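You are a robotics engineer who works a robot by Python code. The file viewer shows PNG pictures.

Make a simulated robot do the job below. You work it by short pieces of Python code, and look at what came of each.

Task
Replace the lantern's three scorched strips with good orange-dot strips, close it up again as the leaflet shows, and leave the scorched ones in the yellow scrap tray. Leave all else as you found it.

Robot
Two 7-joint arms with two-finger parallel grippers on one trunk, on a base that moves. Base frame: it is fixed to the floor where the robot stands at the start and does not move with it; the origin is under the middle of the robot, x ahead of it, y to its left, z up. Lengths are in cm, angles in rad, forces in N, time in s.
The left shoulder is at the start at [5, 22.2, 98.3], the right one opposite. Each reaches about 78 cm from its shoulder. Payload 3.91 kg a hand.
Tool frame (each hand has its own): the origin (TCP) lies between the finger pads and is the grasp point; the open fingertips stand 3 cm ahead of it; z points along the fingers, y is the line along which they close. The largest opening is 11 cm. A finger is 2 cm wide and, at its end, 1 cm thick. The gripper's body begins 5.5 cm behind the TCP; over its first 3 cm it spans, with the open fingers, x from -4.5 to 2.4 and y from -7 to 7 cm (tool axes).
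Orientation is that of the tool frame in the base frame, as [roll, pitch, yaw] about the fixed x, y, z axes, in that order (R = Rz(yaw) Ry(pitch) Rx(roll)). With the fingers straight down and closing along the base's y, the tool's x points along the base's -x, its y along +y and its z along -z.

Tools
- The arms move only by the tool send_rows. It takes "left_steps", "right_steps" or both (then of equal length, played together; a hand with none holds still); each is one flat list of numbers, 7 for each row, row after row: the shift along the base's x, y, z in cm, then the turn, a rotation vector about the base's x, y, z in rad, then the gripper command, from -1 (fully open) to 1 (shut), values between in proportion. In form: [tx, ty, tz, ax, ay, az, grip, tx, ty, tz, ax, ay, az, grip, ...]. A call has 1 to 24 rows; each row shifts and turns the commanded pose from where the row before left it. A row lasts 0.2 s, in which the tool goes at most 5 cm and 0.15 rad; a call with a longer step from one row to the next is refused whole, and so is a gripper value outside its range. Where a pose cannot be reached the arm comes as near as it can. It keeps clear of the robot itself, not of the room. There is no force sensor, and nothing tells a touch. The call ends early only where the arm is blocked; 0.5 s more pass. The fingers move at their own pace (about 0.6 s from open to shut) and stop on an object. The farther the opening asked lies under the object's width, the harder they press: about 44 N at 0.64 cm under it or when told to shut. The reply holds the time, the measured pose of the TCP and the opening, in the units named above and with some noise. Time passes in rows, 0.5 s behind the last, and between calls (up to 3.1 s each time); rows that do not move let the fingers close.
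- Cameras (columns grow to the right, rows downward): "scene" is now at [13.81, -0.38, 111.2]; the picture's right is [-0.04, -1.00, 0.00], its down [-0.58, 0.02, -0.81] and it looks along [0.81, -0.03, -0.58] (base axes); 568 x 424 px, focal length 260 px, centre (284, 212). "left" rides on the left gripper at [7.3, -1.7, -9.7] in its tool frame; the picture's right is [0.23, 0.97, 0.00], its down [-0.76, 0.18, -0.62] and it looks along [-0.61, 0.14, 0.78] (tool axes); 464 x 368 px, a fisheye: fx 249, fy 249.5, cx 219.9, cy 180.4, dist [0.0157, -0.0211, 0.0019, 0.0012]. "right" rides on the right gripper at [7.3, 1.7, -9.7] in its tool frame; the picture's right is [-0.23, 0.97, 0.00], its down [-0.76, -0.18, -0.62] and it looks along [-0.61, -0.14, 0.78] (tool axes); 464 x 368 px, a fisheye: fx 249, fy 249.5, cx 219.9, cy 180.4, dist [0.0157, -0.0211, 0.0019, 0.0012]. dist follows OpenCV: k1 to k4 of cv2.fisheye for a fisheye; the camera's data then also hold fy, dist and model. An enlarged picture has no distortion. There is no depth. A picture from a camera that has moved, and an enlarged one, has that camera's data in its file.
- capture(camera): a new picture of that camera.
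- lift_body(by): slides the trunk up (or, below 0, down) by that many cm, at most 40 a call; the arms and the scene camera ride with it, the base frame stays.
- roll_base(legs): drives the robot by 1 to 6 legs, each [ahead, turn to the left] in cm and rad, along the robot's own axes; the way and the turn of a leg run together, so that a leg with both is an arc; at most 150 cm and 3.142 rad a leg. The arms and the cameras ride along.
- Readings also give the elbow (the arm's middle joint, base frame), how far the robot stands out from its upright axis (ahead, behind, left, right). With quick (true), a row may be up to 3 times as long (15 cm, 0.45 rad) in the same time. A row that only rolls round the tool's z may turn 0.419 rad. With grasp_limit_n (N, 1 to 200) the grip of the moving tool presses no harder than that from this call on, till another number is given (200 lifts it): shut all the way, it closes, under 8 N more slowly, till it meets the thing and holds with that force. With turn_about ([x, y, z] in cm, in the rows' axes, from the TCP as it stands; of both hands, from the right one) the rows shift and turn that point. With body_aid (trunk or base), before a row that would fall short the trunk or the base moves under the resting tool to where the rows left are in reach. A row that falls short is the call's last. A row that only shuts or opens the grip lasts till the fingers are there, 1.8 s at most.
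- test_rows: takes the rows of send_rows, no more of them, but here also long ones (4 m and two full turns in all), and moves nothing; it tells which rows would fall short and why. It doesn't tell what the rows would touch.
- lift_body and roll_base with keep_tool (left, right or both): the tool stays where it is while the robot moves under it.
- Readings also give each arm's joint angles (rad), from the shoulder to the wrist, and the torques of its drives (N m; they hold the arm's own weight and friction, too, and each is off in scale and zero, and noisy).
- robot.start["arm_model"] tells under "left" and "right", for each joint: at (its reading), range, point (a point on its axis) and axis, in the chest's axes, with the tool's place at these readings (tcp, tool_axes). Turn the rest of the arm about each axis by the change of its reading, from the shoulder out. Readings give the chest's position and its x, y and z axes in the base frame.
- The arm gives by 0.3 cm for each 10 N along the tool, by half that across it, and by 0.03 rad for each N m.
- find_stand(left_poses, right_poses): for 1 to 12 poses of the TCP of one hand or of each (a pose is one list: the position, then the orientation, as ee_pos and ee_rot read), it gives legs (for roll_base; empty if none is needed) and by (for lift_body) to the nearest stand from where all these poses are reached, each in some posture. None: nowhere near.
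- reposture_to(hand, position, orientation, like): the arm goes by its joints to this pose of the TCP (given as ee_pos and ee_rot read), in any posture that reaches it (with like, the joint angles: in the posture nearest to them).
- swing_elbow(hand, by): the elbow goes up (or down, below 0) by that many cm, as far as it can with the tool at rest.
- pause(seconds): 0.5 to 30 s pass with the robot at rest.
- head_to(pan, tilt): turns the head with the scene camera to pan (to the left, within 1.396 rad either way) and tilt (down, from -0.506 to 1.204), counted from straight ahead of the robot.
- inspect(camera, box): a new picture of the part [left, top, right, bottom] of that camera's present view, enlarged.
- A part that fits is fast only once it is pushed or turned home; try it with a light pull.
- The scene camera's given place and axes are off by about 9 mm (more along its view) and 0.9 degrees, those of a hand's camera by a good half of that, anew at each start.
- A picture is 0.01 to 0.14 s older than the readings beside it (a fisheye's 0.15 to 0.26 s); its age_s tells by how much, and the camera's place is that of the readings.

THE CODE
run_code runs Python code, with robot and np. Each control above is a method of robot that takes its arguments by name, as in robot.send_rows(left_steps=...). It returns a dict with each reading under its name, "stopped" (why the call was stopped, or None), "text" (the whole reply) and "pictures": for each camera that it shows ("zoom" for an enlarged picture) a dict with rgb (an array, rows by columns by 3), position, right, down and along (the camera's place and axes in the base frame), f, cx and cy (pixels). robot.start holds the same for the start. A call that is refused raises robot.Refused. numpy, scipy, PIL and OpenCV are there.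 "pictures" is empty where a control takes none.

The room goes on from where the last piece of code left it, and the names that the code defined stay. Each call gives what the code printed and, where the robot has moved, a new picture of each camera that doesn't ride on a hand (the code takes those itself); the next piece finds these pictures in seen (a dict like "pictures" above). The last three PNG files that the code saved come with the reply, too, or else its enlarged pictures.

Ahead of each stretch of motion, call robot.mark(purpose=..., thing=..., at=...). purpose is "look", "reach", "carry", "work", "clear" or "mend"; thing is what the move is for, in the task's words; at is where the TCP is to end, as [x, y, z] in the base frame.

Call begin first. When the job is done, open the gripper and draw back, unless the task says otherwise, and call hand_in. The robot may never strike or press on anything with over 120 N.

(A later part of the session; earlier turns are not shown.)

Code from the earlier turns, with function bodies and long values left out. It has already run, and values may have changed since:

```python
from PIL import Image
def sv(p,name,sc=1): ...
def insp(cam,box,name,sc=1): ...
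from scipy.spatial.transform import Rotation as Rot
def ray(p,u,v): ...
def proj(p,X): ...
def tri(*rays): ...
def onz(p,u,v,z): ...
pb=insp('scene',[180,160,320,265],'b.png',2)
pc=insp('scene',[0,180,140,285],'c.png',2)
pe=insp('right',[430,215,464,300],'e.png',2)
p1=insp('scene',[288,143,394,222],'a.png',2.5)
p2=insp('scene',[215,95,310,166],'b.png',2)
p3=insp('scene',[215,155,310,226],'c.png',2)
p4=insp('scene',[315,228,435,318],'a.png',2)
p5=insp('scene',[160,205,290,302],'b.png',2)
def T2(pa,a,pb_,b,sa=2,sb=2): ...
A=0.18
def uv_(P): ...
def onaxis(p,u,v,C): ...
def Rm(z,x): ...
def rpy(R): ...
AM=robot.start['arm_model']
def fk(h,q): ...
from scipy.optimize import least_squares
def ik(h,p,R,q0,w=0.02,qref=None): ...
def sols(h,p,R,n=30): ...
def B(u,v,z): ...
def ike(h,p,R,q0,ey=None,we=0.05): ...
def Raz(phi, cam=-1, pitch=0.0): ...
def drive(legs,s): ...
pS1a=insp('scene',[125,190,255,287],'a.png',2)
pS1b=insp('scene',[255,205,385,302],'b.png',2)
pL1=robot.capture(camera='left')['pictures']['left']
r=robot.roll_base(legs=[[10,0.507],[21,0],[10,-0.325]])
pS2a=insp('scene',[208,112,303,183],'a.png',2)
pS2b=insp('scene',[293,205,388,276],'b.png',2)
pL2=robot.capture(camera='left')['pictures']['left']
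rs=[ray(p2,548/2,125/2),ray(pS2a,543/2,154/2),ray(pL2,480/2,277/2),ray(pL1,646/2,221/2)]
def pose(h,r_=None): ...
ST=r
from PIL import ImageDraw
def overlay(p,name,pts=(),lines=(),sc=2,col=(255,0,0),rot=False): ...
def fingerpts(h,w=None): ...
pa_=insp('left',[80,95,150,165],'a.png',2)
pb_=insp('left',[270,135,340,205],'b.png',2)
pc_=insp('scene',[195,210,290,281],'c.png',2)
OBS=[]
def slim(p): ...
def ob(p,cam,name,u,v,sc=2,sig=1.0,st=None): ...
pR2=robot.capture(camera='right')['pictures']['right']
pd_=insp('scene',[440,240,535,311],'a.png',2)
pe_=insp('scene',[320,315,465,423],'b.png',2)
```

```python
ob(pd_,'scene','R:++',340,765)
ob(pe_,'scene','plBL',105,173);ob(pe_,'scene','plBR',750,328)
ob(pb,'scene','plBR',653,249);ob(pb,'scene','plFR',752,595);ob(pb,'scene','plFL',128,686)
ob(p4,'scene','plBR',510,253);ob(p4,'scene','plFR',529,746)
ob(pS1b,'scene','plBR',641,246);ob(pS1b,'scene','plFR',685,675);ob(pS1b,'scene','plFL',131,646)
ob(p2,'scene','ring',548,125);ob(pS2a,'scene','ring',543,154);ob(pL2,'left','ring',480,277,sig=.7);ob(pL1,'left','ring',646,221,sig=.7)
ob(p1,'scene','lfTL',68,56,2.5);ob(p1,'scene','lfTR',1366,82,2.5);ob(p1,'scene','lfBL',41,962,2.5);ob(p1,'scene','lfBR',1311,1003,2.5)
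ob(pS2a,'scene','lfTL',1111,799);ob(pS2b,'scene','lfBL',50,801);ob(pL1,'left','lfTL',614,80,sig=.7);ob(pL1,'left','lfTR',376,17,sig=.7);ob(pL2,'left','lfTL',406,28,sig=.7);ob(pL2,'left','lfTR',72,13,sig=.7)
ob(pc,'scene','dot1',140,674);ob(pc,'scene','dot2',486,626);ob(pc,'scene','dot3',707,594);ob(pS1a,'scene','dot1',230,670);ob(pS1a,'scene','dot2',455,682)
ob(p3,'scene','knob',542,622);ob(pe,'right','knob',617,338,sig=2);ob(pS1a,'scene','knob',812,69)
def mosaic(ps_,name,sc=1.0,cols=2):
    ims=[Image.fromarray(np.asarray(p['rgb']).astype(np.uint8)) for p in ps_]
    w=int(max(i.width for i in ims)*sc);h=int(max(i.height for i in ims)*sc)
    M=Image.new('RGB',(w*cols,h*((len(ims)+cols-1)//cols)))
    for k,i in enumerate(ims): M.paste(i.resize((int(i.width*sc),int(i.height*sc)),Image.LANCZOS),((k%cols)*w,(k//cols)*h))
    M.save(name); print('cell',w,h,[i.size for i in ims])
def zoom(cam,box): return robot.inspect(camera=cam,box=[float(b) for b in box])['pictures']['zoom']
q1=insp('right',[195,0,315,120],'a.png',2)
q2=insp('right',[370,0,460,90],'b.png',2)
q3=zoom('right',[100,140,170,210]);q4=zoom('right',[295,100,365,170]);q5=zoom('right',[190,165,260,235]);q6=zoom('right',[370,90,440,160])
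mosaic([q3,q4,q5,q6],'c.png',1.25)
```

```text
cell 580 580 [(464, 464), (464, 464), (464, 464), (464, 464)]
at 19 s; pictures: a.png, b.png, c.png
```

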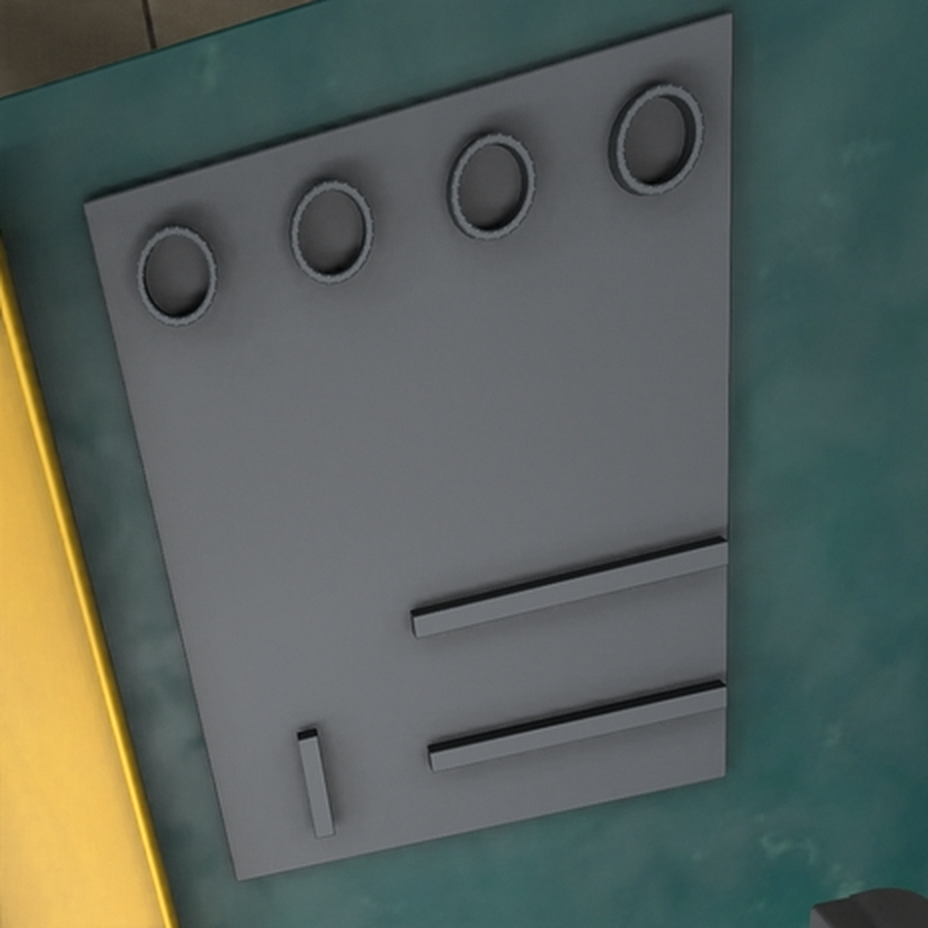

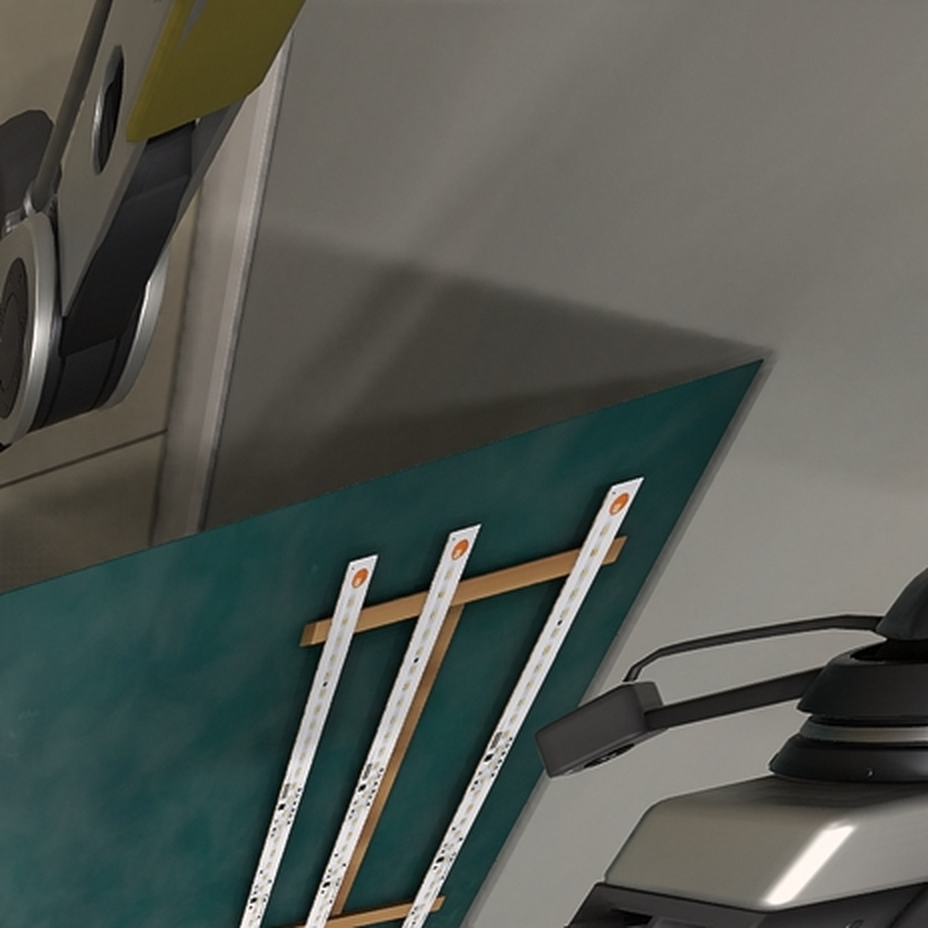

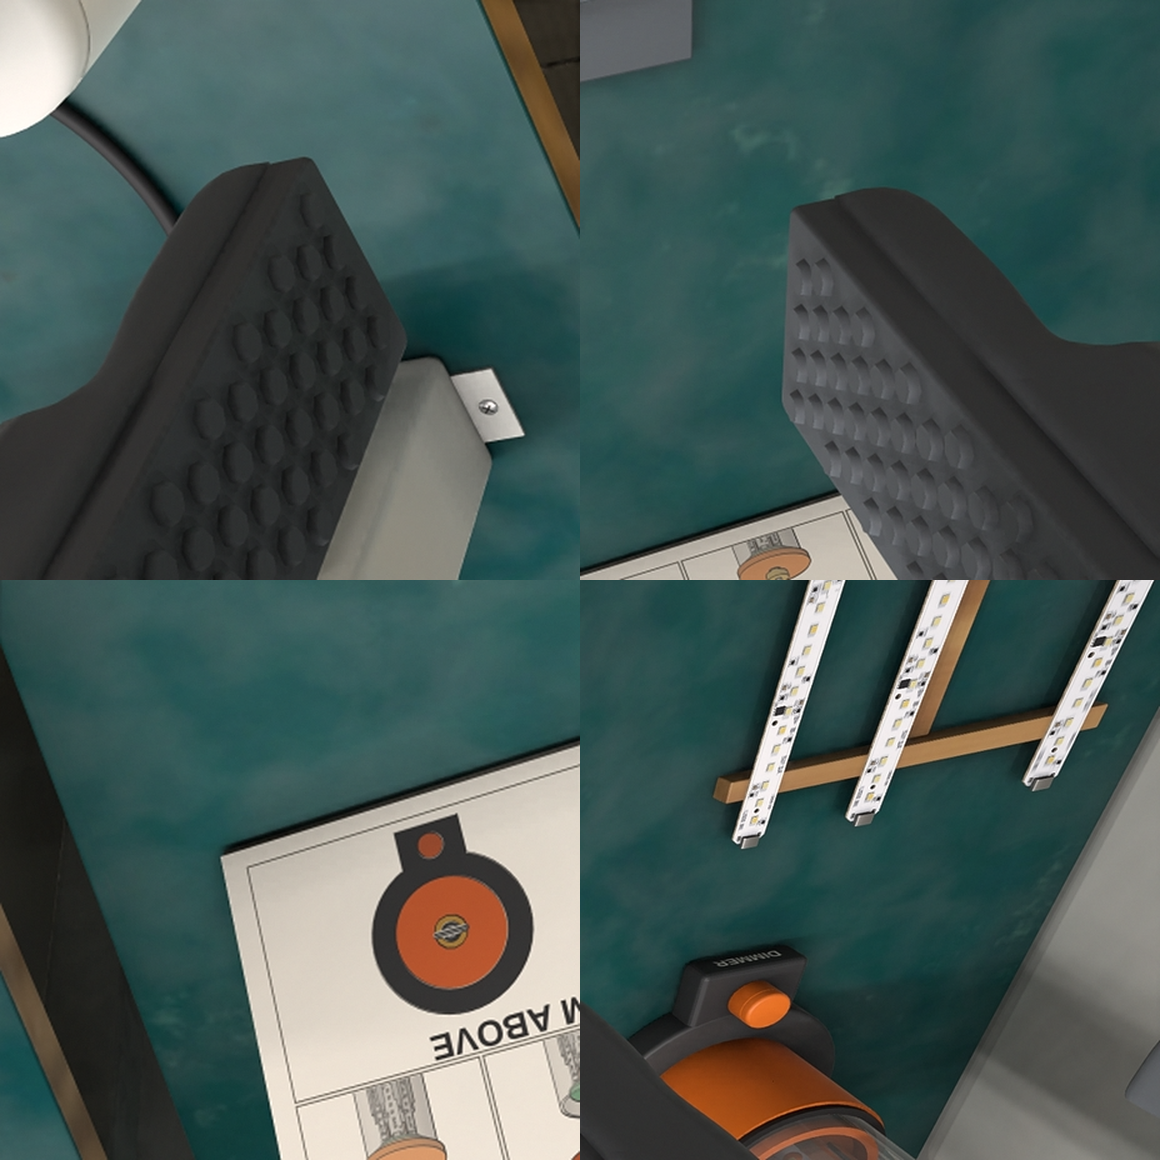

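```python
ob(q1,'right','plFR',84,204);ob(q1,'right','plFL',732,14);ob(q1,'right','plBL',724,776);ob(q1,'right','plBR',238,881)
ob(q2,'right','dot1',620,503);ob(q2,'right','dot2',460,549);ob(q2,'right','dot3',361,578);ob(q2,'right','bFL',763,360)
ob(pS1a,'scene','bFL',31,788);ob(p5,'scene','bFL',104,630);ob(p5,'scene','dot1',291,543)
ob(q3,'right','R:+-',309,155,1.25);ob(q3,'right','R:--',408,343,1.25);ob(q4,'right','R:++',791-580,207,1.25);ob(q4,'right','R:-+',782-580,407,1.25)
ob(q3,'right','screw',488,407,1.25);ob(pd_,'scene','screw',755,822)
ob(q5,'right','lfBR',221,857-580,1.25);ob(q6,'right','knob',767-580,1010-580,1.25)
ob(q6,'right','tip3',750-580,842-580,1.25);ob(q6,'right','tip2',864-580,819-580,1.25);ob(q6,'right','tip1',1043-580,783-580,1.25)
ob(pS1a,'scene','tip1',507,220);ob(pS1a,'scene','tip2',688,228);ob(pS1a,'scene','tip3',810,232);ob(pc,'scene','tip1',564,158)
CAL={c:np.zeros(6) for c in ('scene','left','right')}; FG=np.array([1.0,3.0,0.0]); LM={}
def fix(p,cam,c=None):
    c=CAL[cam] if c is None else c
    R_=np.stack([p['right'],p['down'],p['along']],1); u_,_,vt=np.linalg.svd(R_); R_=u_@vt
    o=dict(p); o['position']=np.array(p['position'])+R_@c[:3]; R2=R_@Rot.from_rotvec(c[3:]).as_matrix()
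    o['right'],o['down'],o['along']=R2.T; o['fixed']=True; return o
def fpt(name,hp,fg):
    sx=1 if name[2]=='+' else -1; sy=1 if name[3]=='+' else -1
    return hp[0]+hp[1]@np.array([sx*fg[0],sy*(hp[2]/2+fg[2]),fg[1]])
def BA(show=True):
    global FG
    names=sorted({o[2] for o in OBS if o[5] is None})
    names=[n for n in names if sum(o[2]==n for o in OBS)>1]
    X0=[LM[n] if n in LM else tri(*[ray(o[0],o[3],o[4]) for o in OBS if o[2]==n])[0] for n in names]
    use=[o for o in OBS if o[5] is not None or o[2] in names]
    x0=np.r_[CAL['scene'],CAL['left'],CAL['right'],FG,np.ravel(X0)]
    def res(x,raw=False):
        C=dict(scene=x[:6],left=x[6:12],right=x[12:18]); fg=x[18:21]; L=dict(zip(names,x[21:].reshape(-1,3))); out=[]
        for p,cam,n,u,v,hp,sig in use:
            X=L[n] if hp is None else fpt(n,hp,fg); pf=fix(p,cam,C[cam])
            o_,d_=ray(pf,u,v); D=np.linalg.norm(X-o_); e=(X-o_)/D-d_
            e=np.array([e@pf['right'],e@pf['down'],e@pf['along']])
            s_=np.sqrt((0.7/p['f'])**2+0.0012**2+(0.04/D)**2)*sig
            out.append(e*D if raw else e/s_)
        if raw: return np.array(out)
        pri=np.r_[x[:3]/.7,x[3:6]/.012,x[6:9]/.4,x[9:12]/.007,x[12:15]/.4,x[15:18]/.007,(fg-[1,3,0])/.1]
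        return np.r_[np.ravel(out),pri]
    s=least_squares(res,x0,loss='soft_l1',x_scale='jac')
    x=s.x; CAL['scene'],CAL['left'],CAL['right'],FG=x[:6],x[6:12],x[12:18],x[18:21]
    LM.update(zip(names,x[21:].reshape(-1,3)))
    for c in CAL: print(c,CAL[c][:3],CAL[c][3:]*1000)
    print('FG',FG); e=np.linalg.norm(res(x,True),axis=1); print('rms cm',np.sqrt((e**2).mean()))
    if show:
        print([(o[1][0],o[2],round(float(a),2)) for o,a in zip(use,e) if a>0.12])
BA()
for n in LM: print(n,LM[n],uv_(LM[n]))
```

```text
scene [-0.082 -0.76   1.048] [4.231 3.924 5.85 ]
left [ 0.377  0.152 -0.772] [1.164 2.341 5.093]
right [-0.494 -0.496  0.391] [ 0.529 -5.563 -2.671]
FG [0.98  2.834 0.087]
rms cm 0.06670520339207896
[('l', 'ring', 0.24), ('s', 'lfTR', 0.13), ('l', 'lfTR', 0.24), ('l', 'lfTL', 0.13), ('s', 'knob', 0.15)]
bFL [54.205 63.997 65.679] [64.786 53.259 65.679]
dot1 [59.748 59.173 67.193] [69.376 47.52  67.193]
dot2 [61.277 50.627 67.147] [69.351 38.838 67.147]
dot3 [62.302 44.917 67.155] [69.337 33.037 67.155]
knob [98.914 53.581 69.882] [106.908  35.007  69.882]
lfBL [103.27   40.501  66.731] [108.853  21.358  66.731]
lfBR [118.152   1.094  66.502] [116.438 -20.077  66.502]
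lfTL [117.649  45.881  92.528] [123.962  24.077  92.528]
lfTR [132.977   6.278  92.407] [131.952 -17.63   92.407]
plBL [87.603 24.003 66.307] [90.485  7.932 66.307]
plBR [90.987  4.388 66.511] [ 90.303 -11.972  66.511]
plFL [64.983 20.029 66.371] [67.519  8.072 66.371]
plFR [68.435  0.4   66.447] [ 67.401 -11.858  66.447]
ring [106.923  55.074 111.283] [115.056  35.042 111.283]
screw [107.133 -12.78   74.781] [103.114 -31.754  74.781]
tip1 [86.689 63.743 67.556] [96.701 47.193 67.556]
tip2 [88.23  55.189 67.511] [96.685 38.501 67.511]
tip3 [89.214 49.418 67.596] [96.62  32.647 67.596]
at 19 s; pictures: none, as the robot has not moved
```

```python
from scipy.spatial.transform import Slerp
GR={'left':-1.,'right':-1.}
def g_of(w): return float(np.clip(1-2*w/11.0,-1,1))
def mkrows(h,wps,v=4.0,w=0.13,ease=True,rnd=2.0,start=None,n=None):
    """wps: list of (P,R,grip) ; None keeps the value. Smooth rows through the waypoints."""
    P0,R0=start or pose(h); Ps=[P0];Rs=[R0];Gs=[GR[h]]
    for p_,r_,g_ in wps:
        Ps.append(Ps[-1] if p_ is None else np.array(p_,float));Rs.append(Rs[-1] if r_ is None else r_);Gs.append(Gs[-1] if g_ is None else g_)
    Ps=np.array(Ps);RR=Rot.from_matrix(np.array(Rs))
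    c=[max(np.linalg.norm(Ps[i+1]-Ps[i])/v,(RR[i+1]*RR[i].inv()).magnitude()/w,1e-3) for i in range(len(wps))]
    T=np.r_[0,np.cumsum(c)]; L=T[-1]
    N=n or max(1,int(np.ceil(L+(1.2 if ease and L>1 else 0))))
    sp=np.ones(N)
    if ease and N>=3: sp[0]=0.5; sp[-1]=0.35
    t=np.minimum(np.cumsum(sp)/sp.sum()*L,L); sl=Slerp(T,RR)
    PP=np.stack([np.interp(t,T,Ps[:,k]) for k in range(3)],1); QQ=sl(t); GG=np.interp(t,T,Gs)
    rows=[];pp=P0;qq=Rot.from_matrix(R0)
    for i in range(N):
        rows.append([*(PP[i]-pp),*(QQ[i]*qq.inv()).as_rotvec(),GG[i]]);pp=PP[i];qq=QQ[i]
    return np.array(rows)
def brief(r_,hs=('left','right')):
    s='t %.1f stopped %s'%(r_['time'],r_['stopped'])
    for h in hs:
        P_,R_=pose(h,r_); s+='\n %s uvz %s z-axis %s x-axis %s w %.2f q %s tq %s elbow %s'%(h,uv_(P_),uv_(R_[:,2]),uv_(R_[:,0]),r_[h+'_grip_width'],np.round(r_[h+'_joint angles'],2),np.round(r_[h+'_joint torques'],2),np.round(uv_(r_[h+'_elbow']),1))
    return s
def send(left=None,right=None,quiet=False,**kw):
    global ST
    d={k:np.array(v_,float).reshape(-1,7) for k,v_ in (('left',left),('right',right)) if v_ is not None}
    N=max(len(a) for a in d.values())
    for k in d:
        if len(d[k])<N: d[k]=np.vstack([d[k],np.tile([0,0,0,0,0,0,d[k][-1,6]],(N-len(d[k]),1))])
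    nch=int(np.ceil(N/24)); edges=np.linspace(0,N,nch+1).round().astype(int)
    for i,j in zip(edges[:-1],edges[1:]):
        r_=robot.send_rows(**{k+'_steps':[float(x) for x in a[i:j].ravel()] for k,a in d.items()},**kw); ST=r_
        for k in d: GR[k]=float(d[k][j-1,6])
        if r_['stopped']: print('STOPPED',r_['text']); break
    if not quiet: print(brief(r_,tuple(d)))
    return r_
def test(h,rows):
    rows=np.array(rows)
    if len(rows)>24:
        k=int(np.ceil(len(rows)/24)); out=[]
        for i in range(0,len(rows),k):
            c=rows[i:i+k]; q_=Rot.identity()
            for a in c: q_=Rot.from_rotvec(a[3:6])*q_
            out.append([*c[:,:3].sum(0),*q_.as_rotvec(),c[-1,6]])
        rows=np.array(out)
    return robot.test_rows(**{h+'_steps':[float(x) for x in rows.ravel()]})['text']
def RB(phi,cam=-1,pitch=0.): return Rot.from_rotvec([0,0,A]).as_matrix()@Raz(phi,cam,pitch)
def cap(cam): return fix(robot.capture(camera=cam)['pictures'][cam],cam)
def zf(cam,box): p=zoom(cam,box); q=fix(p,cam); q['raw']=slim(p); q['cam']=cam; return q
HOME=LM['ring'].copy(); HOME[2]=65.8
rows=mkrows('left',[(B(99,35,98.5),RB(0),-1),(B(105,35,98),None,-1)])
print(test('left',mkrows('left',[(B(99,35,98.5),RB(0),-1),(B(114.5,35,98),None,-1),(B(114.5,35,104),None,-1)])))
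robot.mark(purpose='reach',thing='lantern',at=list(B(114.5,35,98)))
send(left=rows)
p=cap('left'); P_,R_=pose('left')
overlay(p,'l.png',lines=[[HOME+[0,0,z] for z in np.linspace(20,47,12)],[P_+R_@np.array([x,0,10.]) for x in np.linspace(-14,12,12)]],rot=True)
```

```text
every row is in reach
t 20.4 stopped None
 left uvz [105.126  35.066  98.15 ] z-axis [ 1.    -0.004  0.003] x-axis [ 0.003  0.    -1.   ] w 11.02 q [ 0.42  0.33 -0.28  1.4  -0.51 -0.26  0.9 ] tq [11.21  2.22  3.74  5.7  -0.13  0.33  0.15] elbow [58.1 40.5 95.2]
at 20 s; pictures: scene, l.png
```

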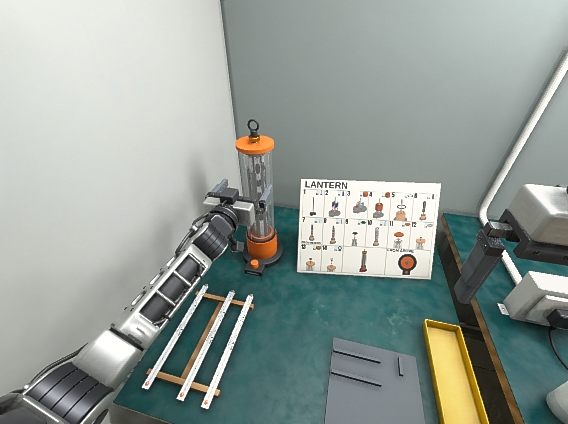

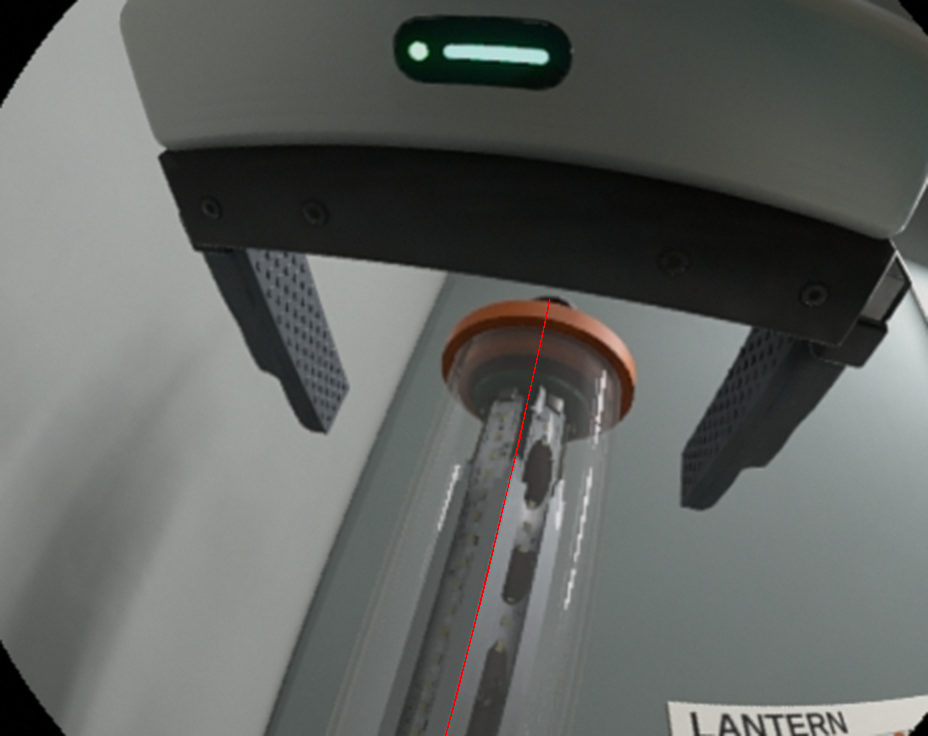

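```python
pHome=zf('scene',[218,215,313,286]); overlay(pHome,'a.png',pts=[HOME+[0,0,2],LM['knob']])
z1=zf('left',[140,140,250,250]); overlay(z1,'b.png',rot=True)
robot.mark(purpose='reach',thing='lantern',at=list(B(114.6,35,98)))
send(left=mkrows('left',[(B(114.6,35,98),RB(0),-1)],v=3))
send(left=[[0,0,0,0,0,0,1]],grasp_limit_n=40)
```

```text
t 22.4 stopped None
 left uvz [114.516  35.166  97.85 ] z-axis [ 1.     0.001 -0.002] x-axis [-0.002 -0.001 -1.   ] w 11.02 q [ 0.78  0.1  -0.06  0.76 -0.69  0.04  0.8 ] tq [14.84  0.41  1.54  6.14  0.09  0.5   0.2 ] elbow [ 66.6  34.  100.8]
t 23.4 stopped None
 left uvz [114.313  34.888  97.78 ] z-axis [ 1.     0.001 -0.001] x-axis [-0.001 -0.    -1.   ] w 8.64 q [ 0.78  0.1  -0.06  0.76 -0.69  0.04  0.8 ] tq [15.25  0.35  2.2   6.07  0.02  0.39  0.17] elbow [ 66.8  34.1 100.4]
at 23 s; pictures: scene, a.png, b.png
```

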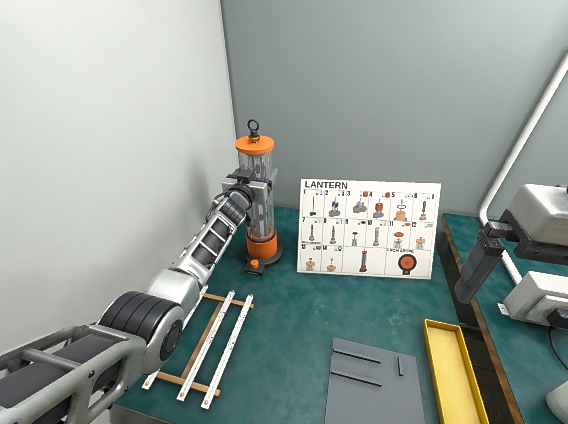

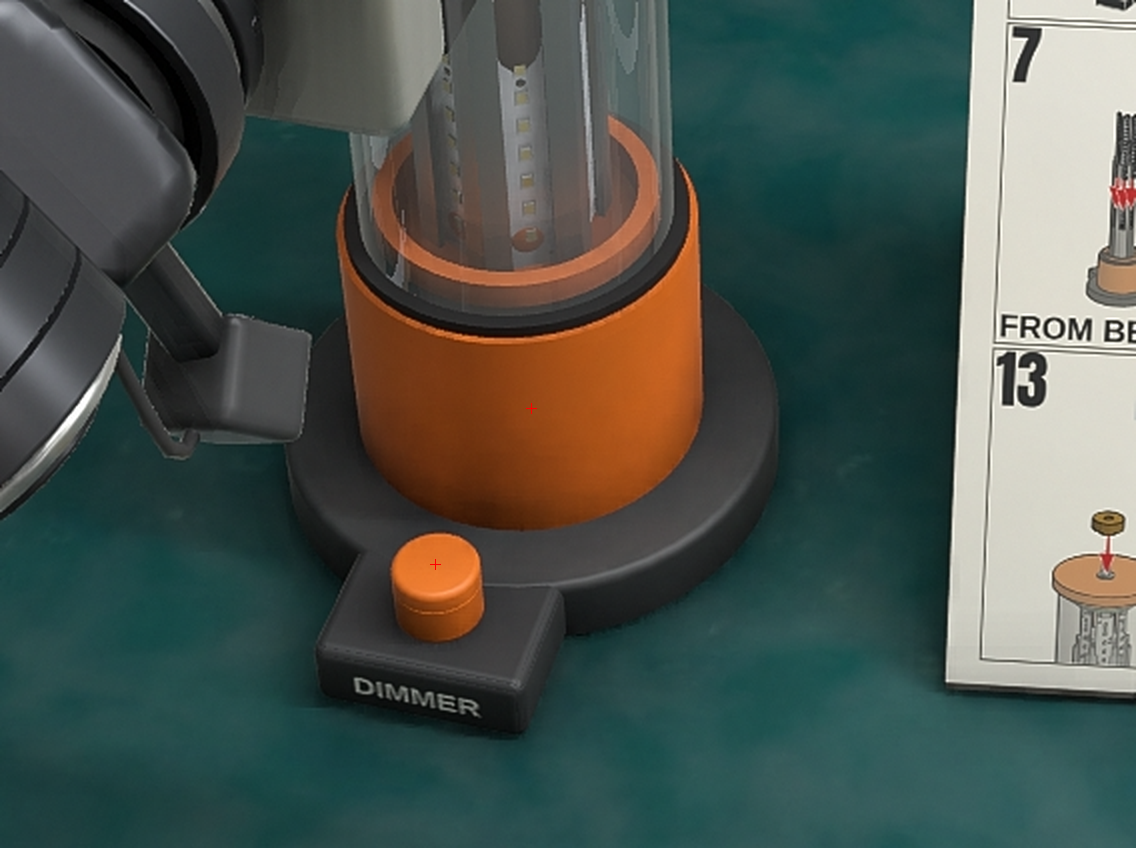

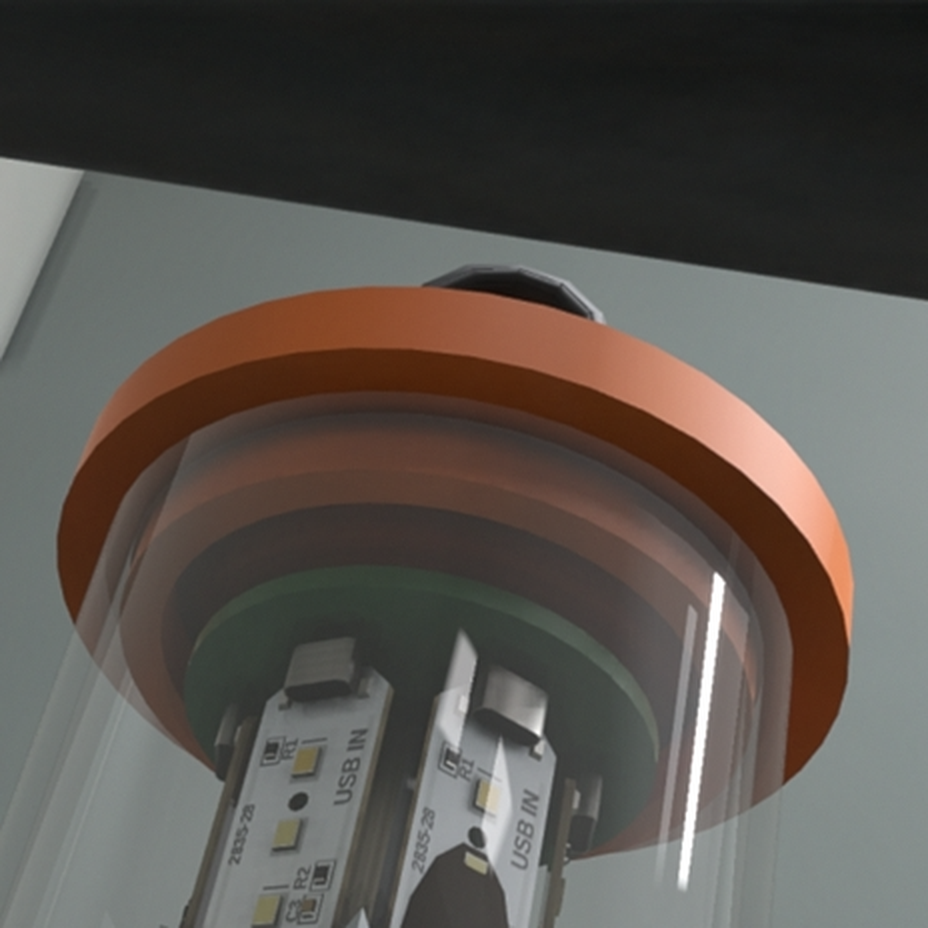

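```python
print([np.array(robot.capture(camera='left')['pictures']['left']['position']) for _ in range(3)])
GRASP0=pose('left')
robot.mark(purpose='carry',thing='lantern',at=list(B(84,19.5,98)))
send(left=mkrows('left',[(B(114.2,35,100.5),RB(0),1),(B(112,35,103),None,1)],v=2))
z1=zf('scene',[190,100,330,300]); overlay(z1,'a.png')
```

```text
[array([97.14, 51.5 , 90.49]), array([97.14, 51.5 , 90.49]), array([97.14, 51.5 , 90.49])]
t 24.9 stopped None
 left uvz [112.176  35.379 102.07 ] z-axis [ 1.     0.007 -0.012] x-axis [-0.012  0.002 -1.   ] w 8.65 q [ 0.72  0.33 -0.42  1.12 -0.46 -0.26  0.96] tq [33.83  1.89  9.86 17.93 -1.18  3.56  0.27] elbow [ 64.7  40.2 100. ]
at 25 s; pictures: scene, a.png
```

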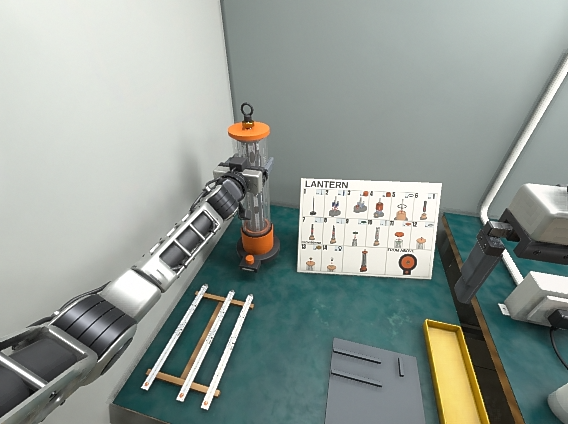

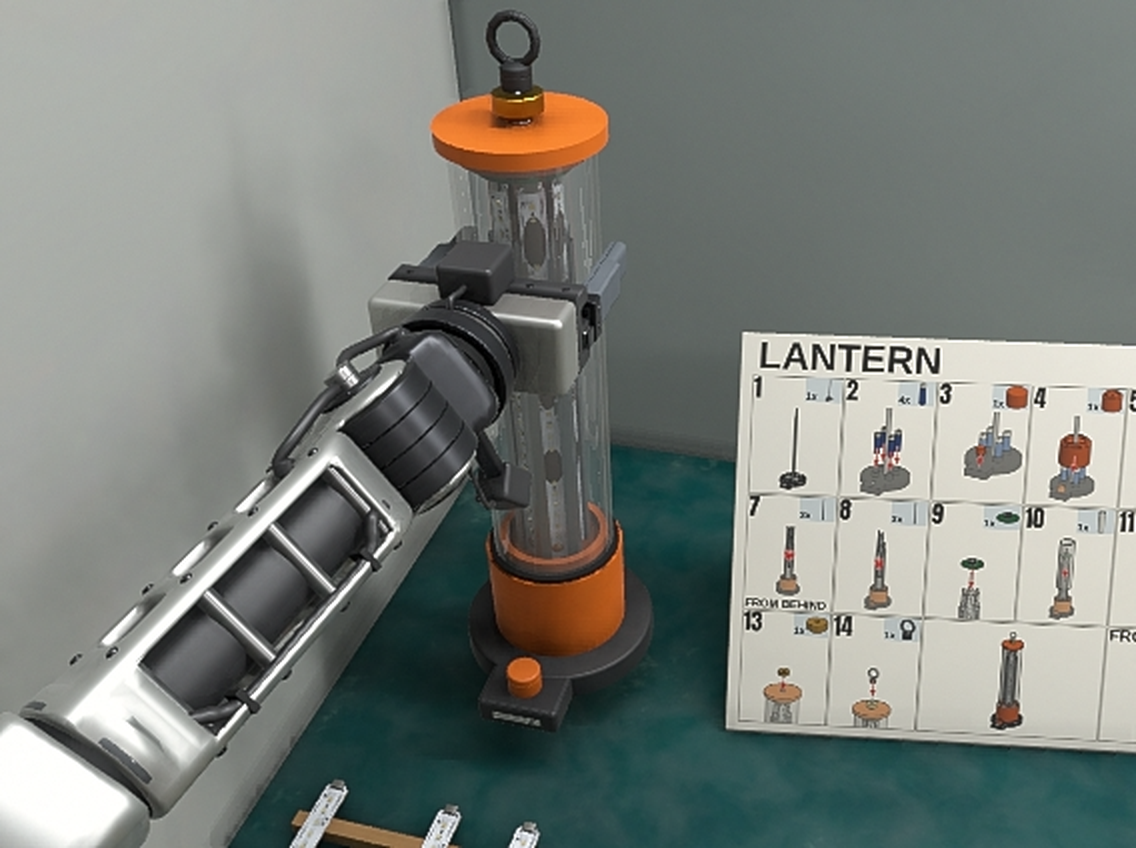

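```python
P_,R_=pose('left'); relring=GRASP0[1].T@(LM['ring']-GRASP0[0]); relknob=GRASP0[1].T@(LM['knob']-GRASP0[0])
print(proj(z1,P_+R_@relring)*2,(513,38),proj(z1,P_+R_@relknob)*2,(523,670))
CMD={'left':(B(112.2,35.15,103.1),RB(0)),'right':pose('right')}
_send=send
def send(left=None,right=None,quiet=False,**kw):
    r_=_send(left,right,quiet,**kw)
    for k,a in (('left',left),('right',right)):
        if a is None: continue
        if r_['stopped']: CMD[k]=pose(k); continue
        P0,R0=CMD[k]; P0=P0.copy()
        for row in np.array(a,float).reshape(-1,7): P0=P0+row[:3]; R0=Rot.from_rotvec(row[3:6]).as_matrix()@R0
        CMD[k]=(P0,R0)
        if not quiet: print('  meas-cmd',k,uv_(pose(k)[0]-P0),uv_(Rot.from_matrix(pose(k)[1]@R0.T).as_rotvec())*1000)
    return r_
def mk(h,wps,**kw): return mkrows(h,wps,start=CMD[h],**kw)
rows=mk('left',[(B(103,32.5,103),RB(-5),1),(B(93,24,102.5),RB(-28),1),(B(85,20,101.5),RB(-55),1),(B(84,19.5,99.6),RB(-60),1)],v=2.6,w=0.09)
print(len(rows),test('left',rows))
```

```text
[513.467  34.463] (513, 38) [521.597 669.029] (523, 670)
17 every row is in reach
at 28 s; pictures: scene
```

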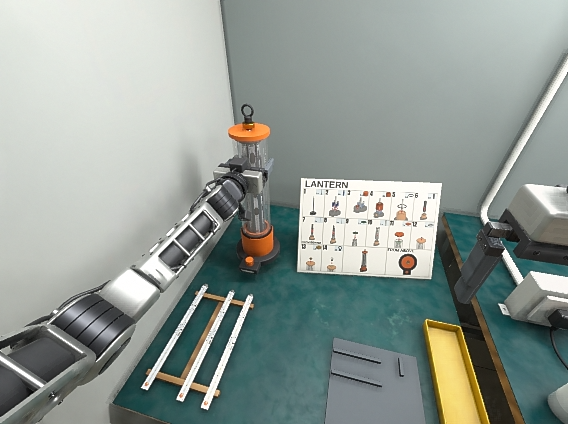

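```python
robot.mark(purpose='carry',thing='lantern',at=list(B(84,19.5,98)))
send(left=rows[:8],grasp_limit_n=200)
if uv_(ST['left_elbow'])[1]<44.5:
    send(left=rows[8:])
z1=zf('scene',[170,60,430,424]); overlay(z1,'a.png')
p=cap('right'); overlay(p,'r.png',rot=True)
```

```text
STOPPED time: 30.2
left_ee_pos: [91.06, 44.69, 100.6]
left_ee_rot: [3.092, 1.529, 2.979]
left_grip_width: 8.65
left_joint angles: [0.37, 0.641, -0.571, 1.801, -0.244, -0.377, 0.962]
left_joint torques: [27.35, 4.24, 17.39, 15.32, -2.47, 3.54, -0.1]
left_elbow: [45.29, 57.35, 97.98]
right_ee_pos: [76.15, 4.97, 110.85]
right_ee_rot: [-3.14, -0.005, -2.961]
right_grip_width: 11.01
right_joint angles: [1.401, 0.791, -1.009, 2.084, -1.454, 2.012, -1.857]
right_joint torques: [6.93, -0.33, 7.42, 0.08, 0.19, 0.11, -0.1]
right_elbow: [71.37, -20.74, 117.36]
left joints allow a turn about the tool's z of: [5.585, -2.793]
trunk travel left (down, up): [-44.4, 3.9]
robot x, y, heading: [37.33, 16.08, 0.175]
stands out: [62.6, 29.3, 46.5, 49.2]
chest position: [37.43, 15.95, 120.16]
chest axes: [[0.9837, 0.18, -0.0027], [-0.18, 0.9837, 0.0005], [0.0027, 0.0, 1.0]]
head pan, tilt: [0.25, 0.649]
stopped in row 8 (left hand): the arm was blocked; the commanded pose is now the measured one
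t 30.2 stopped stopped in row 8 (left hand): the arm was blocked; the commanded pose is now the measured one
 left uvz [ 97.59   27.666 100.6  ] z-axis [ 0.957 -0.289 -0.042] x-axis [-0.039  0.014 -0.999] w 8.65 q [ 0.37  0.64 -0.57  1.8  -0.24 -0.38  0.96] tq [27.35  4.24 17.39 15.32 -2.47  3.54 -0.1 ] elbow [54.8 48.3 98. ]
at 31 s; pictures: scene, a.png, r.png
```

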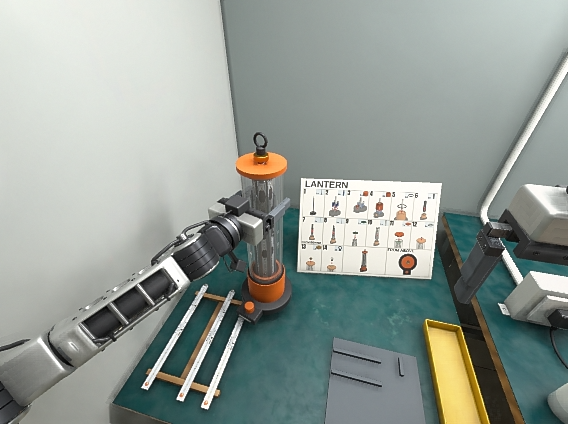

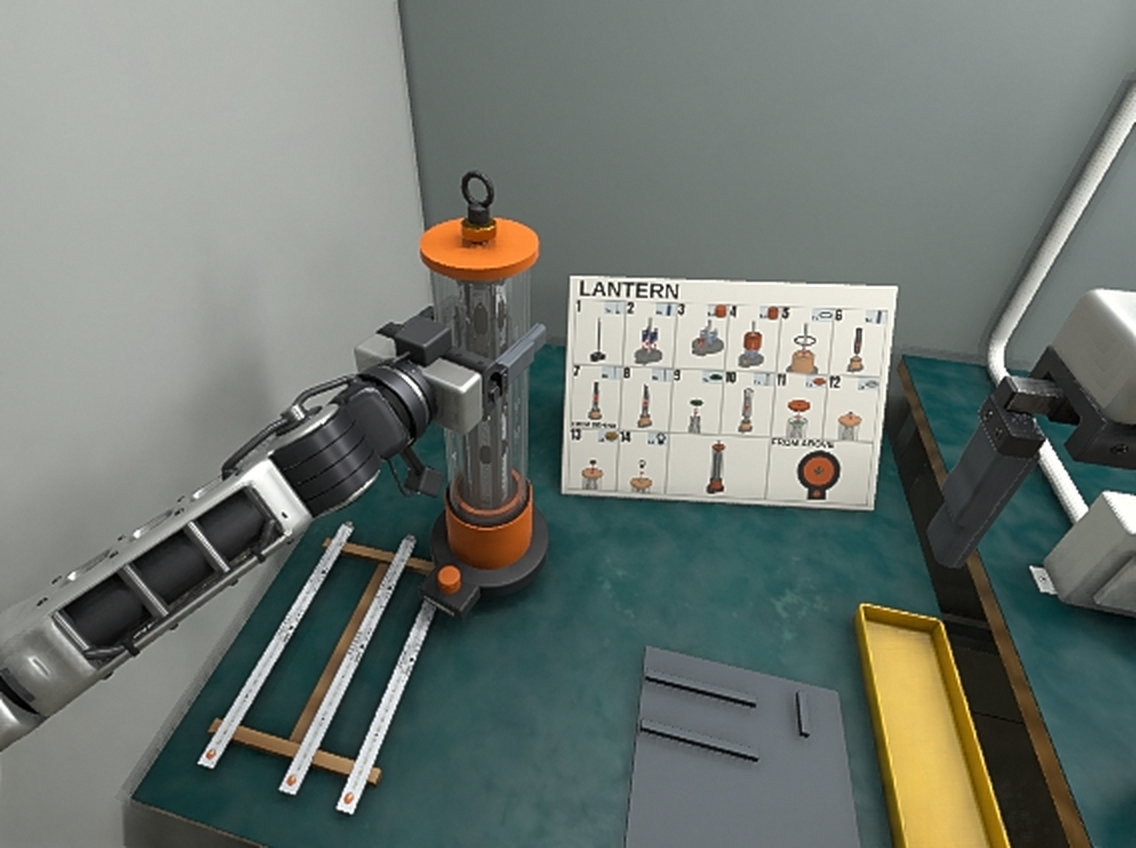

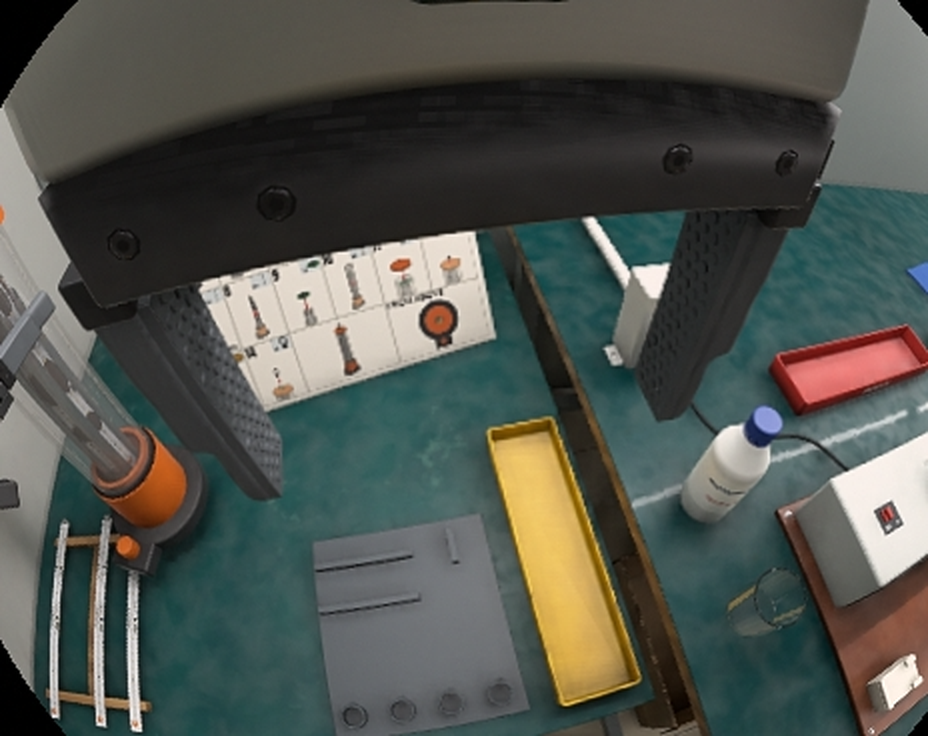

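```python
robot.mark(purpose='mend',thing='left elbow off the wall',at=list(pose('left')[0]))
ST=robot.swing_elbow(hand='left',by=-7); print(brief(ST,('left',)),ST['stands out'])
P_,R_=pose('left')
z1=zf('scene',[220,250,315,335]); overlay(z1,'a.png',pts=[P_+R_@relknob,LM['dot3'],LM['tip2'],LM['tip1']])
z2=zf('right',[340,50,440,150]); overlay(z2,'b.png',pts=[P_+R_@relknob,LM['tip3'],LM['tip2']],rot=True)
```

```text
t 32.5 stopped None
 left uvz [ 97.742  27.719 100.63 ] z-axis [ 0.956 -0.289 -0.042] x-axis [-0.043  0.003 -0.999] w 8.65 q [ 0.2   0.09 -0.02  1.8   0.62 -0.53 -0.46] tq [25.56 -1.51  4.14 20.07  1.49  5.94  0.23] elbow [52.4 34.2 91.5] [62.7, 29.3, 29.7, 49.1]
at 33 s; pictures: scene, a.png, b.png
```

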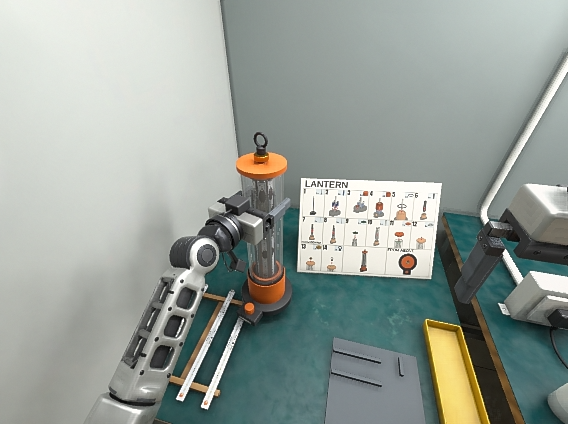

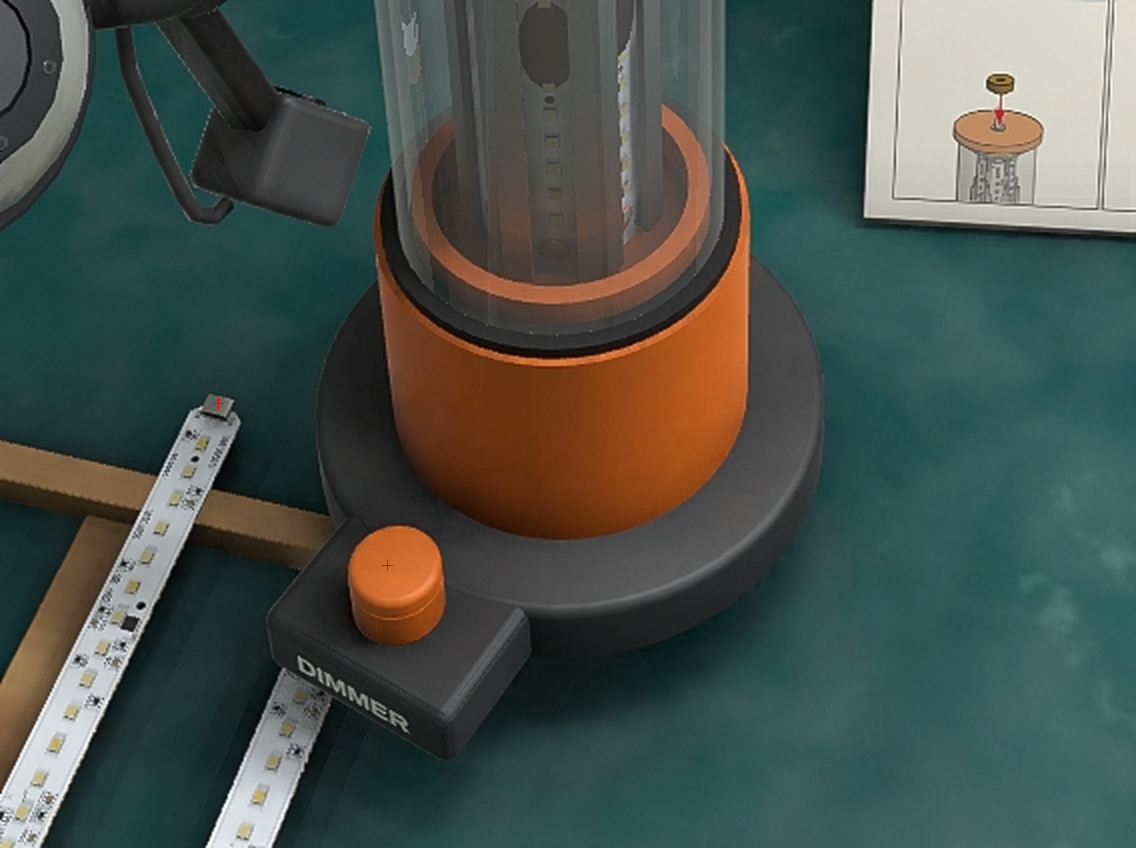

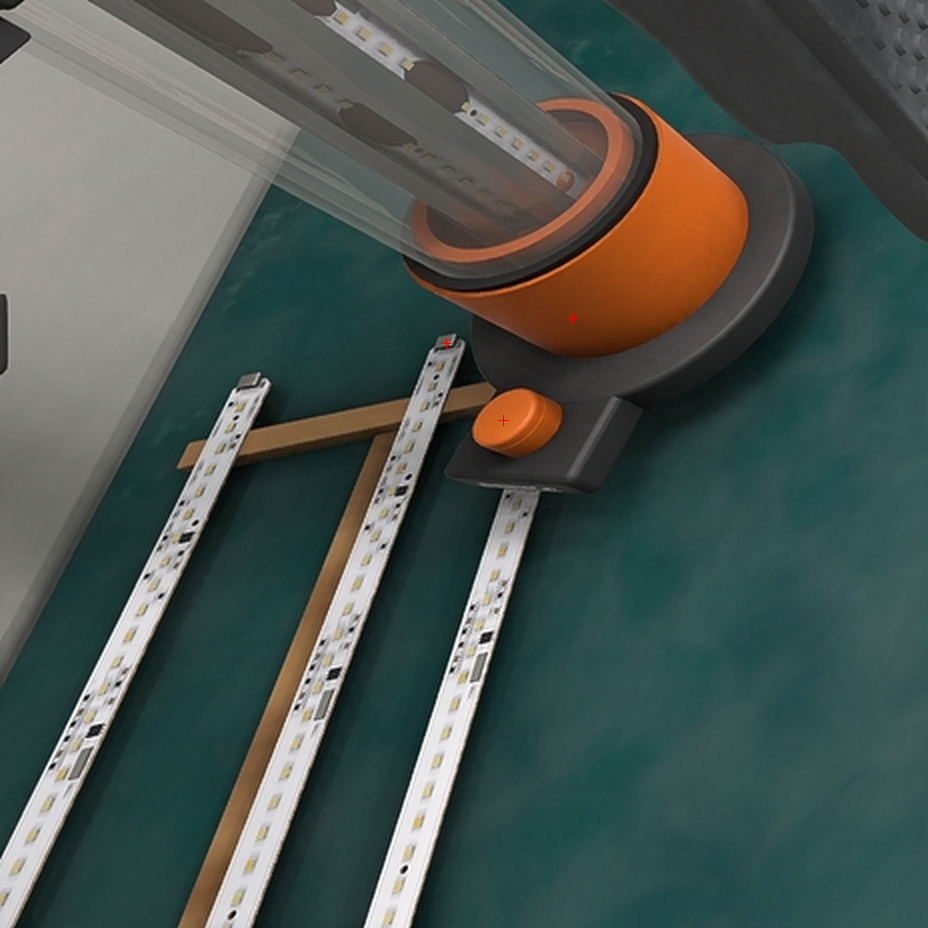

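```python
def jac(h,q):
    P_,R_,pts,axs=fk(h,q); return np.vstack([np.cross(axs,P_-pts).T,axs.T])
def simik(h,q0,P1,R1,n=20,Wt=None):
    q=np.array(q0,float); P0,R0,_,_=fk(h,q); sl=Slerp([0,1],Rot.from_matrix([R0,R1])); Wi=np.eye(7) if Wt is None else np.diag(1/np.array(Wt))
    for k in range(1,n+1):
        Pt=P0+(P1-P0)*k/n; Rt=sl(k/n).as_matrix()
        for it in range(3):
            P_,R_,_,_=fk(h,q); e=np.r_[(Pt-P_)/100,Rot.from_matrix(Rt@R_.T).as_rotvec()]; J=jac(h,q); J[:3]/=100
            q=q+Wi@J.T@np.linalg.solve(J@Wi@J.T+1e-5*np.eye(6),e)
    return q
Q=[(-0.11,0.305,-0.319,2.126,-0.712,-0.56,0.899),(0.42,0.33,-0.28,1.4,-0.51,-0.26,0.9),(0.78,0.1,-0.06,0.76,-0.69,0.04,0.8),(0.72,0.33,-0.42,1.12,-0.46,-0.26,0.96),(0.37,0.64,-0.57,1.8,-0.24,-0.38,0.96)]
for a,b in zip(Q[:-1],Q[1:]):
    P1,R1,pts,_=fk('left',b); q=simik('left',a,P1,R1); print(q,fk('left',q)[2][3],'real',np.array(b),pts[3])
q0=ST['left_joint angles']
for rel,phi in [((50,12,-18),-17),((44.4,10.4,-21),-17),((44.4,10.4,-21),-30),((44.4,10.4,-21),-60)]:
    q=simik('left',q0,np.array(rel,float),Raz(phi)); print(rel,phi,q,fk('left',q)[2][3])
```

```text
[ 0.425  0.345 -0.301  1.4   -0.544 -0.268  0.954] [ 18.372  31.737 -24.91 ] real [ 0.42  0.33 -0.28  1.4  -0.51 -0.26  0.9 ] [ 18.315  31.343 -25.088]
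[ 0.78   0.099 -0.058  0.76  -0.703  0.04   0.812] [ 27.261  25.06  -19.654] real [ 0.78  0.1  -0.06  0.76 -0.69  0.04  0.8 ] [ 27.261  25.074 -19.653]
[ 0.714  0.316 -0.393  1.12  -0.43  -0.253  0.904] [ 25.074  30.74  -20.355] real [ 0.72  0.33 -0.42  1.12 -0.46 -0.26  0.96] [ 25.117  31.094 -20.161]
[ 0.371  0.642 -0.572  1.8   -0.243 -0.381  0.965] [ 15.457  39.168 -22.211] real [ 0.37  0.64 -0.57  1.8  -0.24 -0.38  0.96] [ 15.439  39.129 -22.249]
(50, 12, -18) -17 [-0.053 -0.113 -0.1    2.099  0.394 -0.545 -0.461] [  5.429  18.681 -29.618]
(44.4, 10.4, -21) -17 [-0.285 -0.109 -0.177  2.185  0.401 -0.403 -0.526] [ -1.399  18.646 -28.917]
(44.4, 10.4, -21) -30 [-0.192  0.198 -0.204  2.158  0.751 -0.417 -0.549] [  1.352  27.673 -29.101]
(44.4, 10.4, -21) -60 [ 0.047  0.517 -0.239  1.922  1.812 -0.698 -1.202] [  8.162  36.524 -25.986]
at 33 s; pictures: none, as the robot has not moved
```

```python
def chest(r_=None):
    r_=r_ or ST; return np.array(r_['chest position'],float),np.array(r_['chest axes'],float).T
def pred(h,rows,q0=None,ch=None,show=True):
    c,C=ch or chest(); q=np.array(ST[h+'_joint angles'] if q0 is None else q0,float); P_,R_,_,_=fk(h,q); rg=np.array(AM[h]['range'])
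    el=[];wr=[];mm=9;jm=-1;dq=0;qs=[]
    for row in np.array(rows):
        P_=P_+C.T@row[:3]; R_=Rot.from_rotvec(C.T@row[3:6]).as_matrix()@R_
        qn=simik(h,q,P_,R_,n=3); dq=max(dq,np.abs(qn-q).max()); q=qn; pts=fk(h,q)[2]; el.append(uv_(c+C@pts[3])); wr.append(uv_(c+C@pts[5])); qs.append(q)
        m=np.minimum(q-rg[:,0],rg[:,1]-q)
        if m.min()<mm: mm=m.min(); jm=int(m.argmin())+1
    el=np.array(el);wr=np.array(wr)
    if show: print('%s rows %d: q end %s margin %.2f (j%d) maxdq %.2f elbow v %.1f..%.1f z>=%.1f end %s wrist v<=%.1f err %.2f'%(h,len(rows),np.round(q,2),mm,jm,dq,el[:,1].min(),el[:,1].max(),el[:,2].min(),np.round(el[-1],1),wr[:,1].max(),np.linalg.norm(fk(h,q)[0]-P_)))
    return dict(q=q,el=el,margin=mm,dq=dq,qs=np.array(qs),wr=wr)
rows=mkrows('left',[(B(96,25,102),RB(-20),1),(B(89,20.5,101.5),RB(-35),1),(B(84,19.5,99.6),RB(-58),1)],v=2.6,w=0.09)
o=pred('left',rows)
if o['el'][:,1].max()<46:
    robot.mark(purpose='carry',thing='lantern',at=list(B(84,19.5,98)))
    send(left=rows)
    P_,R_=pose('left')
    z1=zf('scene',[170,60,430,424]); overlay(z1,'a.png',pts=[P_+R_@relknob,P_+R_@relring])
    p=cap('right'); overlay(p,'r.png',rot=True)
```

```text
left rows 11: q end [ 0.04  0.55 -0.26  1.97  1.78 -0.62 -1.16] margin 0.48 (j4) maxdq 0.23 elbow v 34.0..46.6 z>=91.1 end [47.6 46.6 94.6] wrist v<=35.8 err 0.00
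at 33 s; pictures: none, as the robot has not moved
```

```python
rows=mkrows('left',[(B(96,25,102),RB(-18),1),(B(89,20.5,101.5),RB(-28),1),(B(84,19.5,99.6),RB(-45),1)],v=2.6,w=0.09)
o=pred('left',rows)
if o['el'][:,1].max()<44.5:
    robot.mark(purpose='carry',thing='lantern',at=list(B(84,19.5,98)))
    send(left=rows)
    P_,R_=pose('left')
    z1=zf('scene',[170,60,430,424]); overlay(z1,'a.png',pts=[P_+R_@relknob,P_+R_@relring])
    p=cap('right'); overlay(p,'r.png',rot=True)
```

```text
left rows 10: q end [-0.03  0.57 -0.33  2.09  1.34 -0.33 -0.77] margin 0.42 (j4) maxdq 0.20 elbow v 32.6..47.0 z>=90.5 end [45.7 47.  94.7] wrist v<=33.1 err 0.00
at 33 s; pictures: none, as the robot has not moved
```

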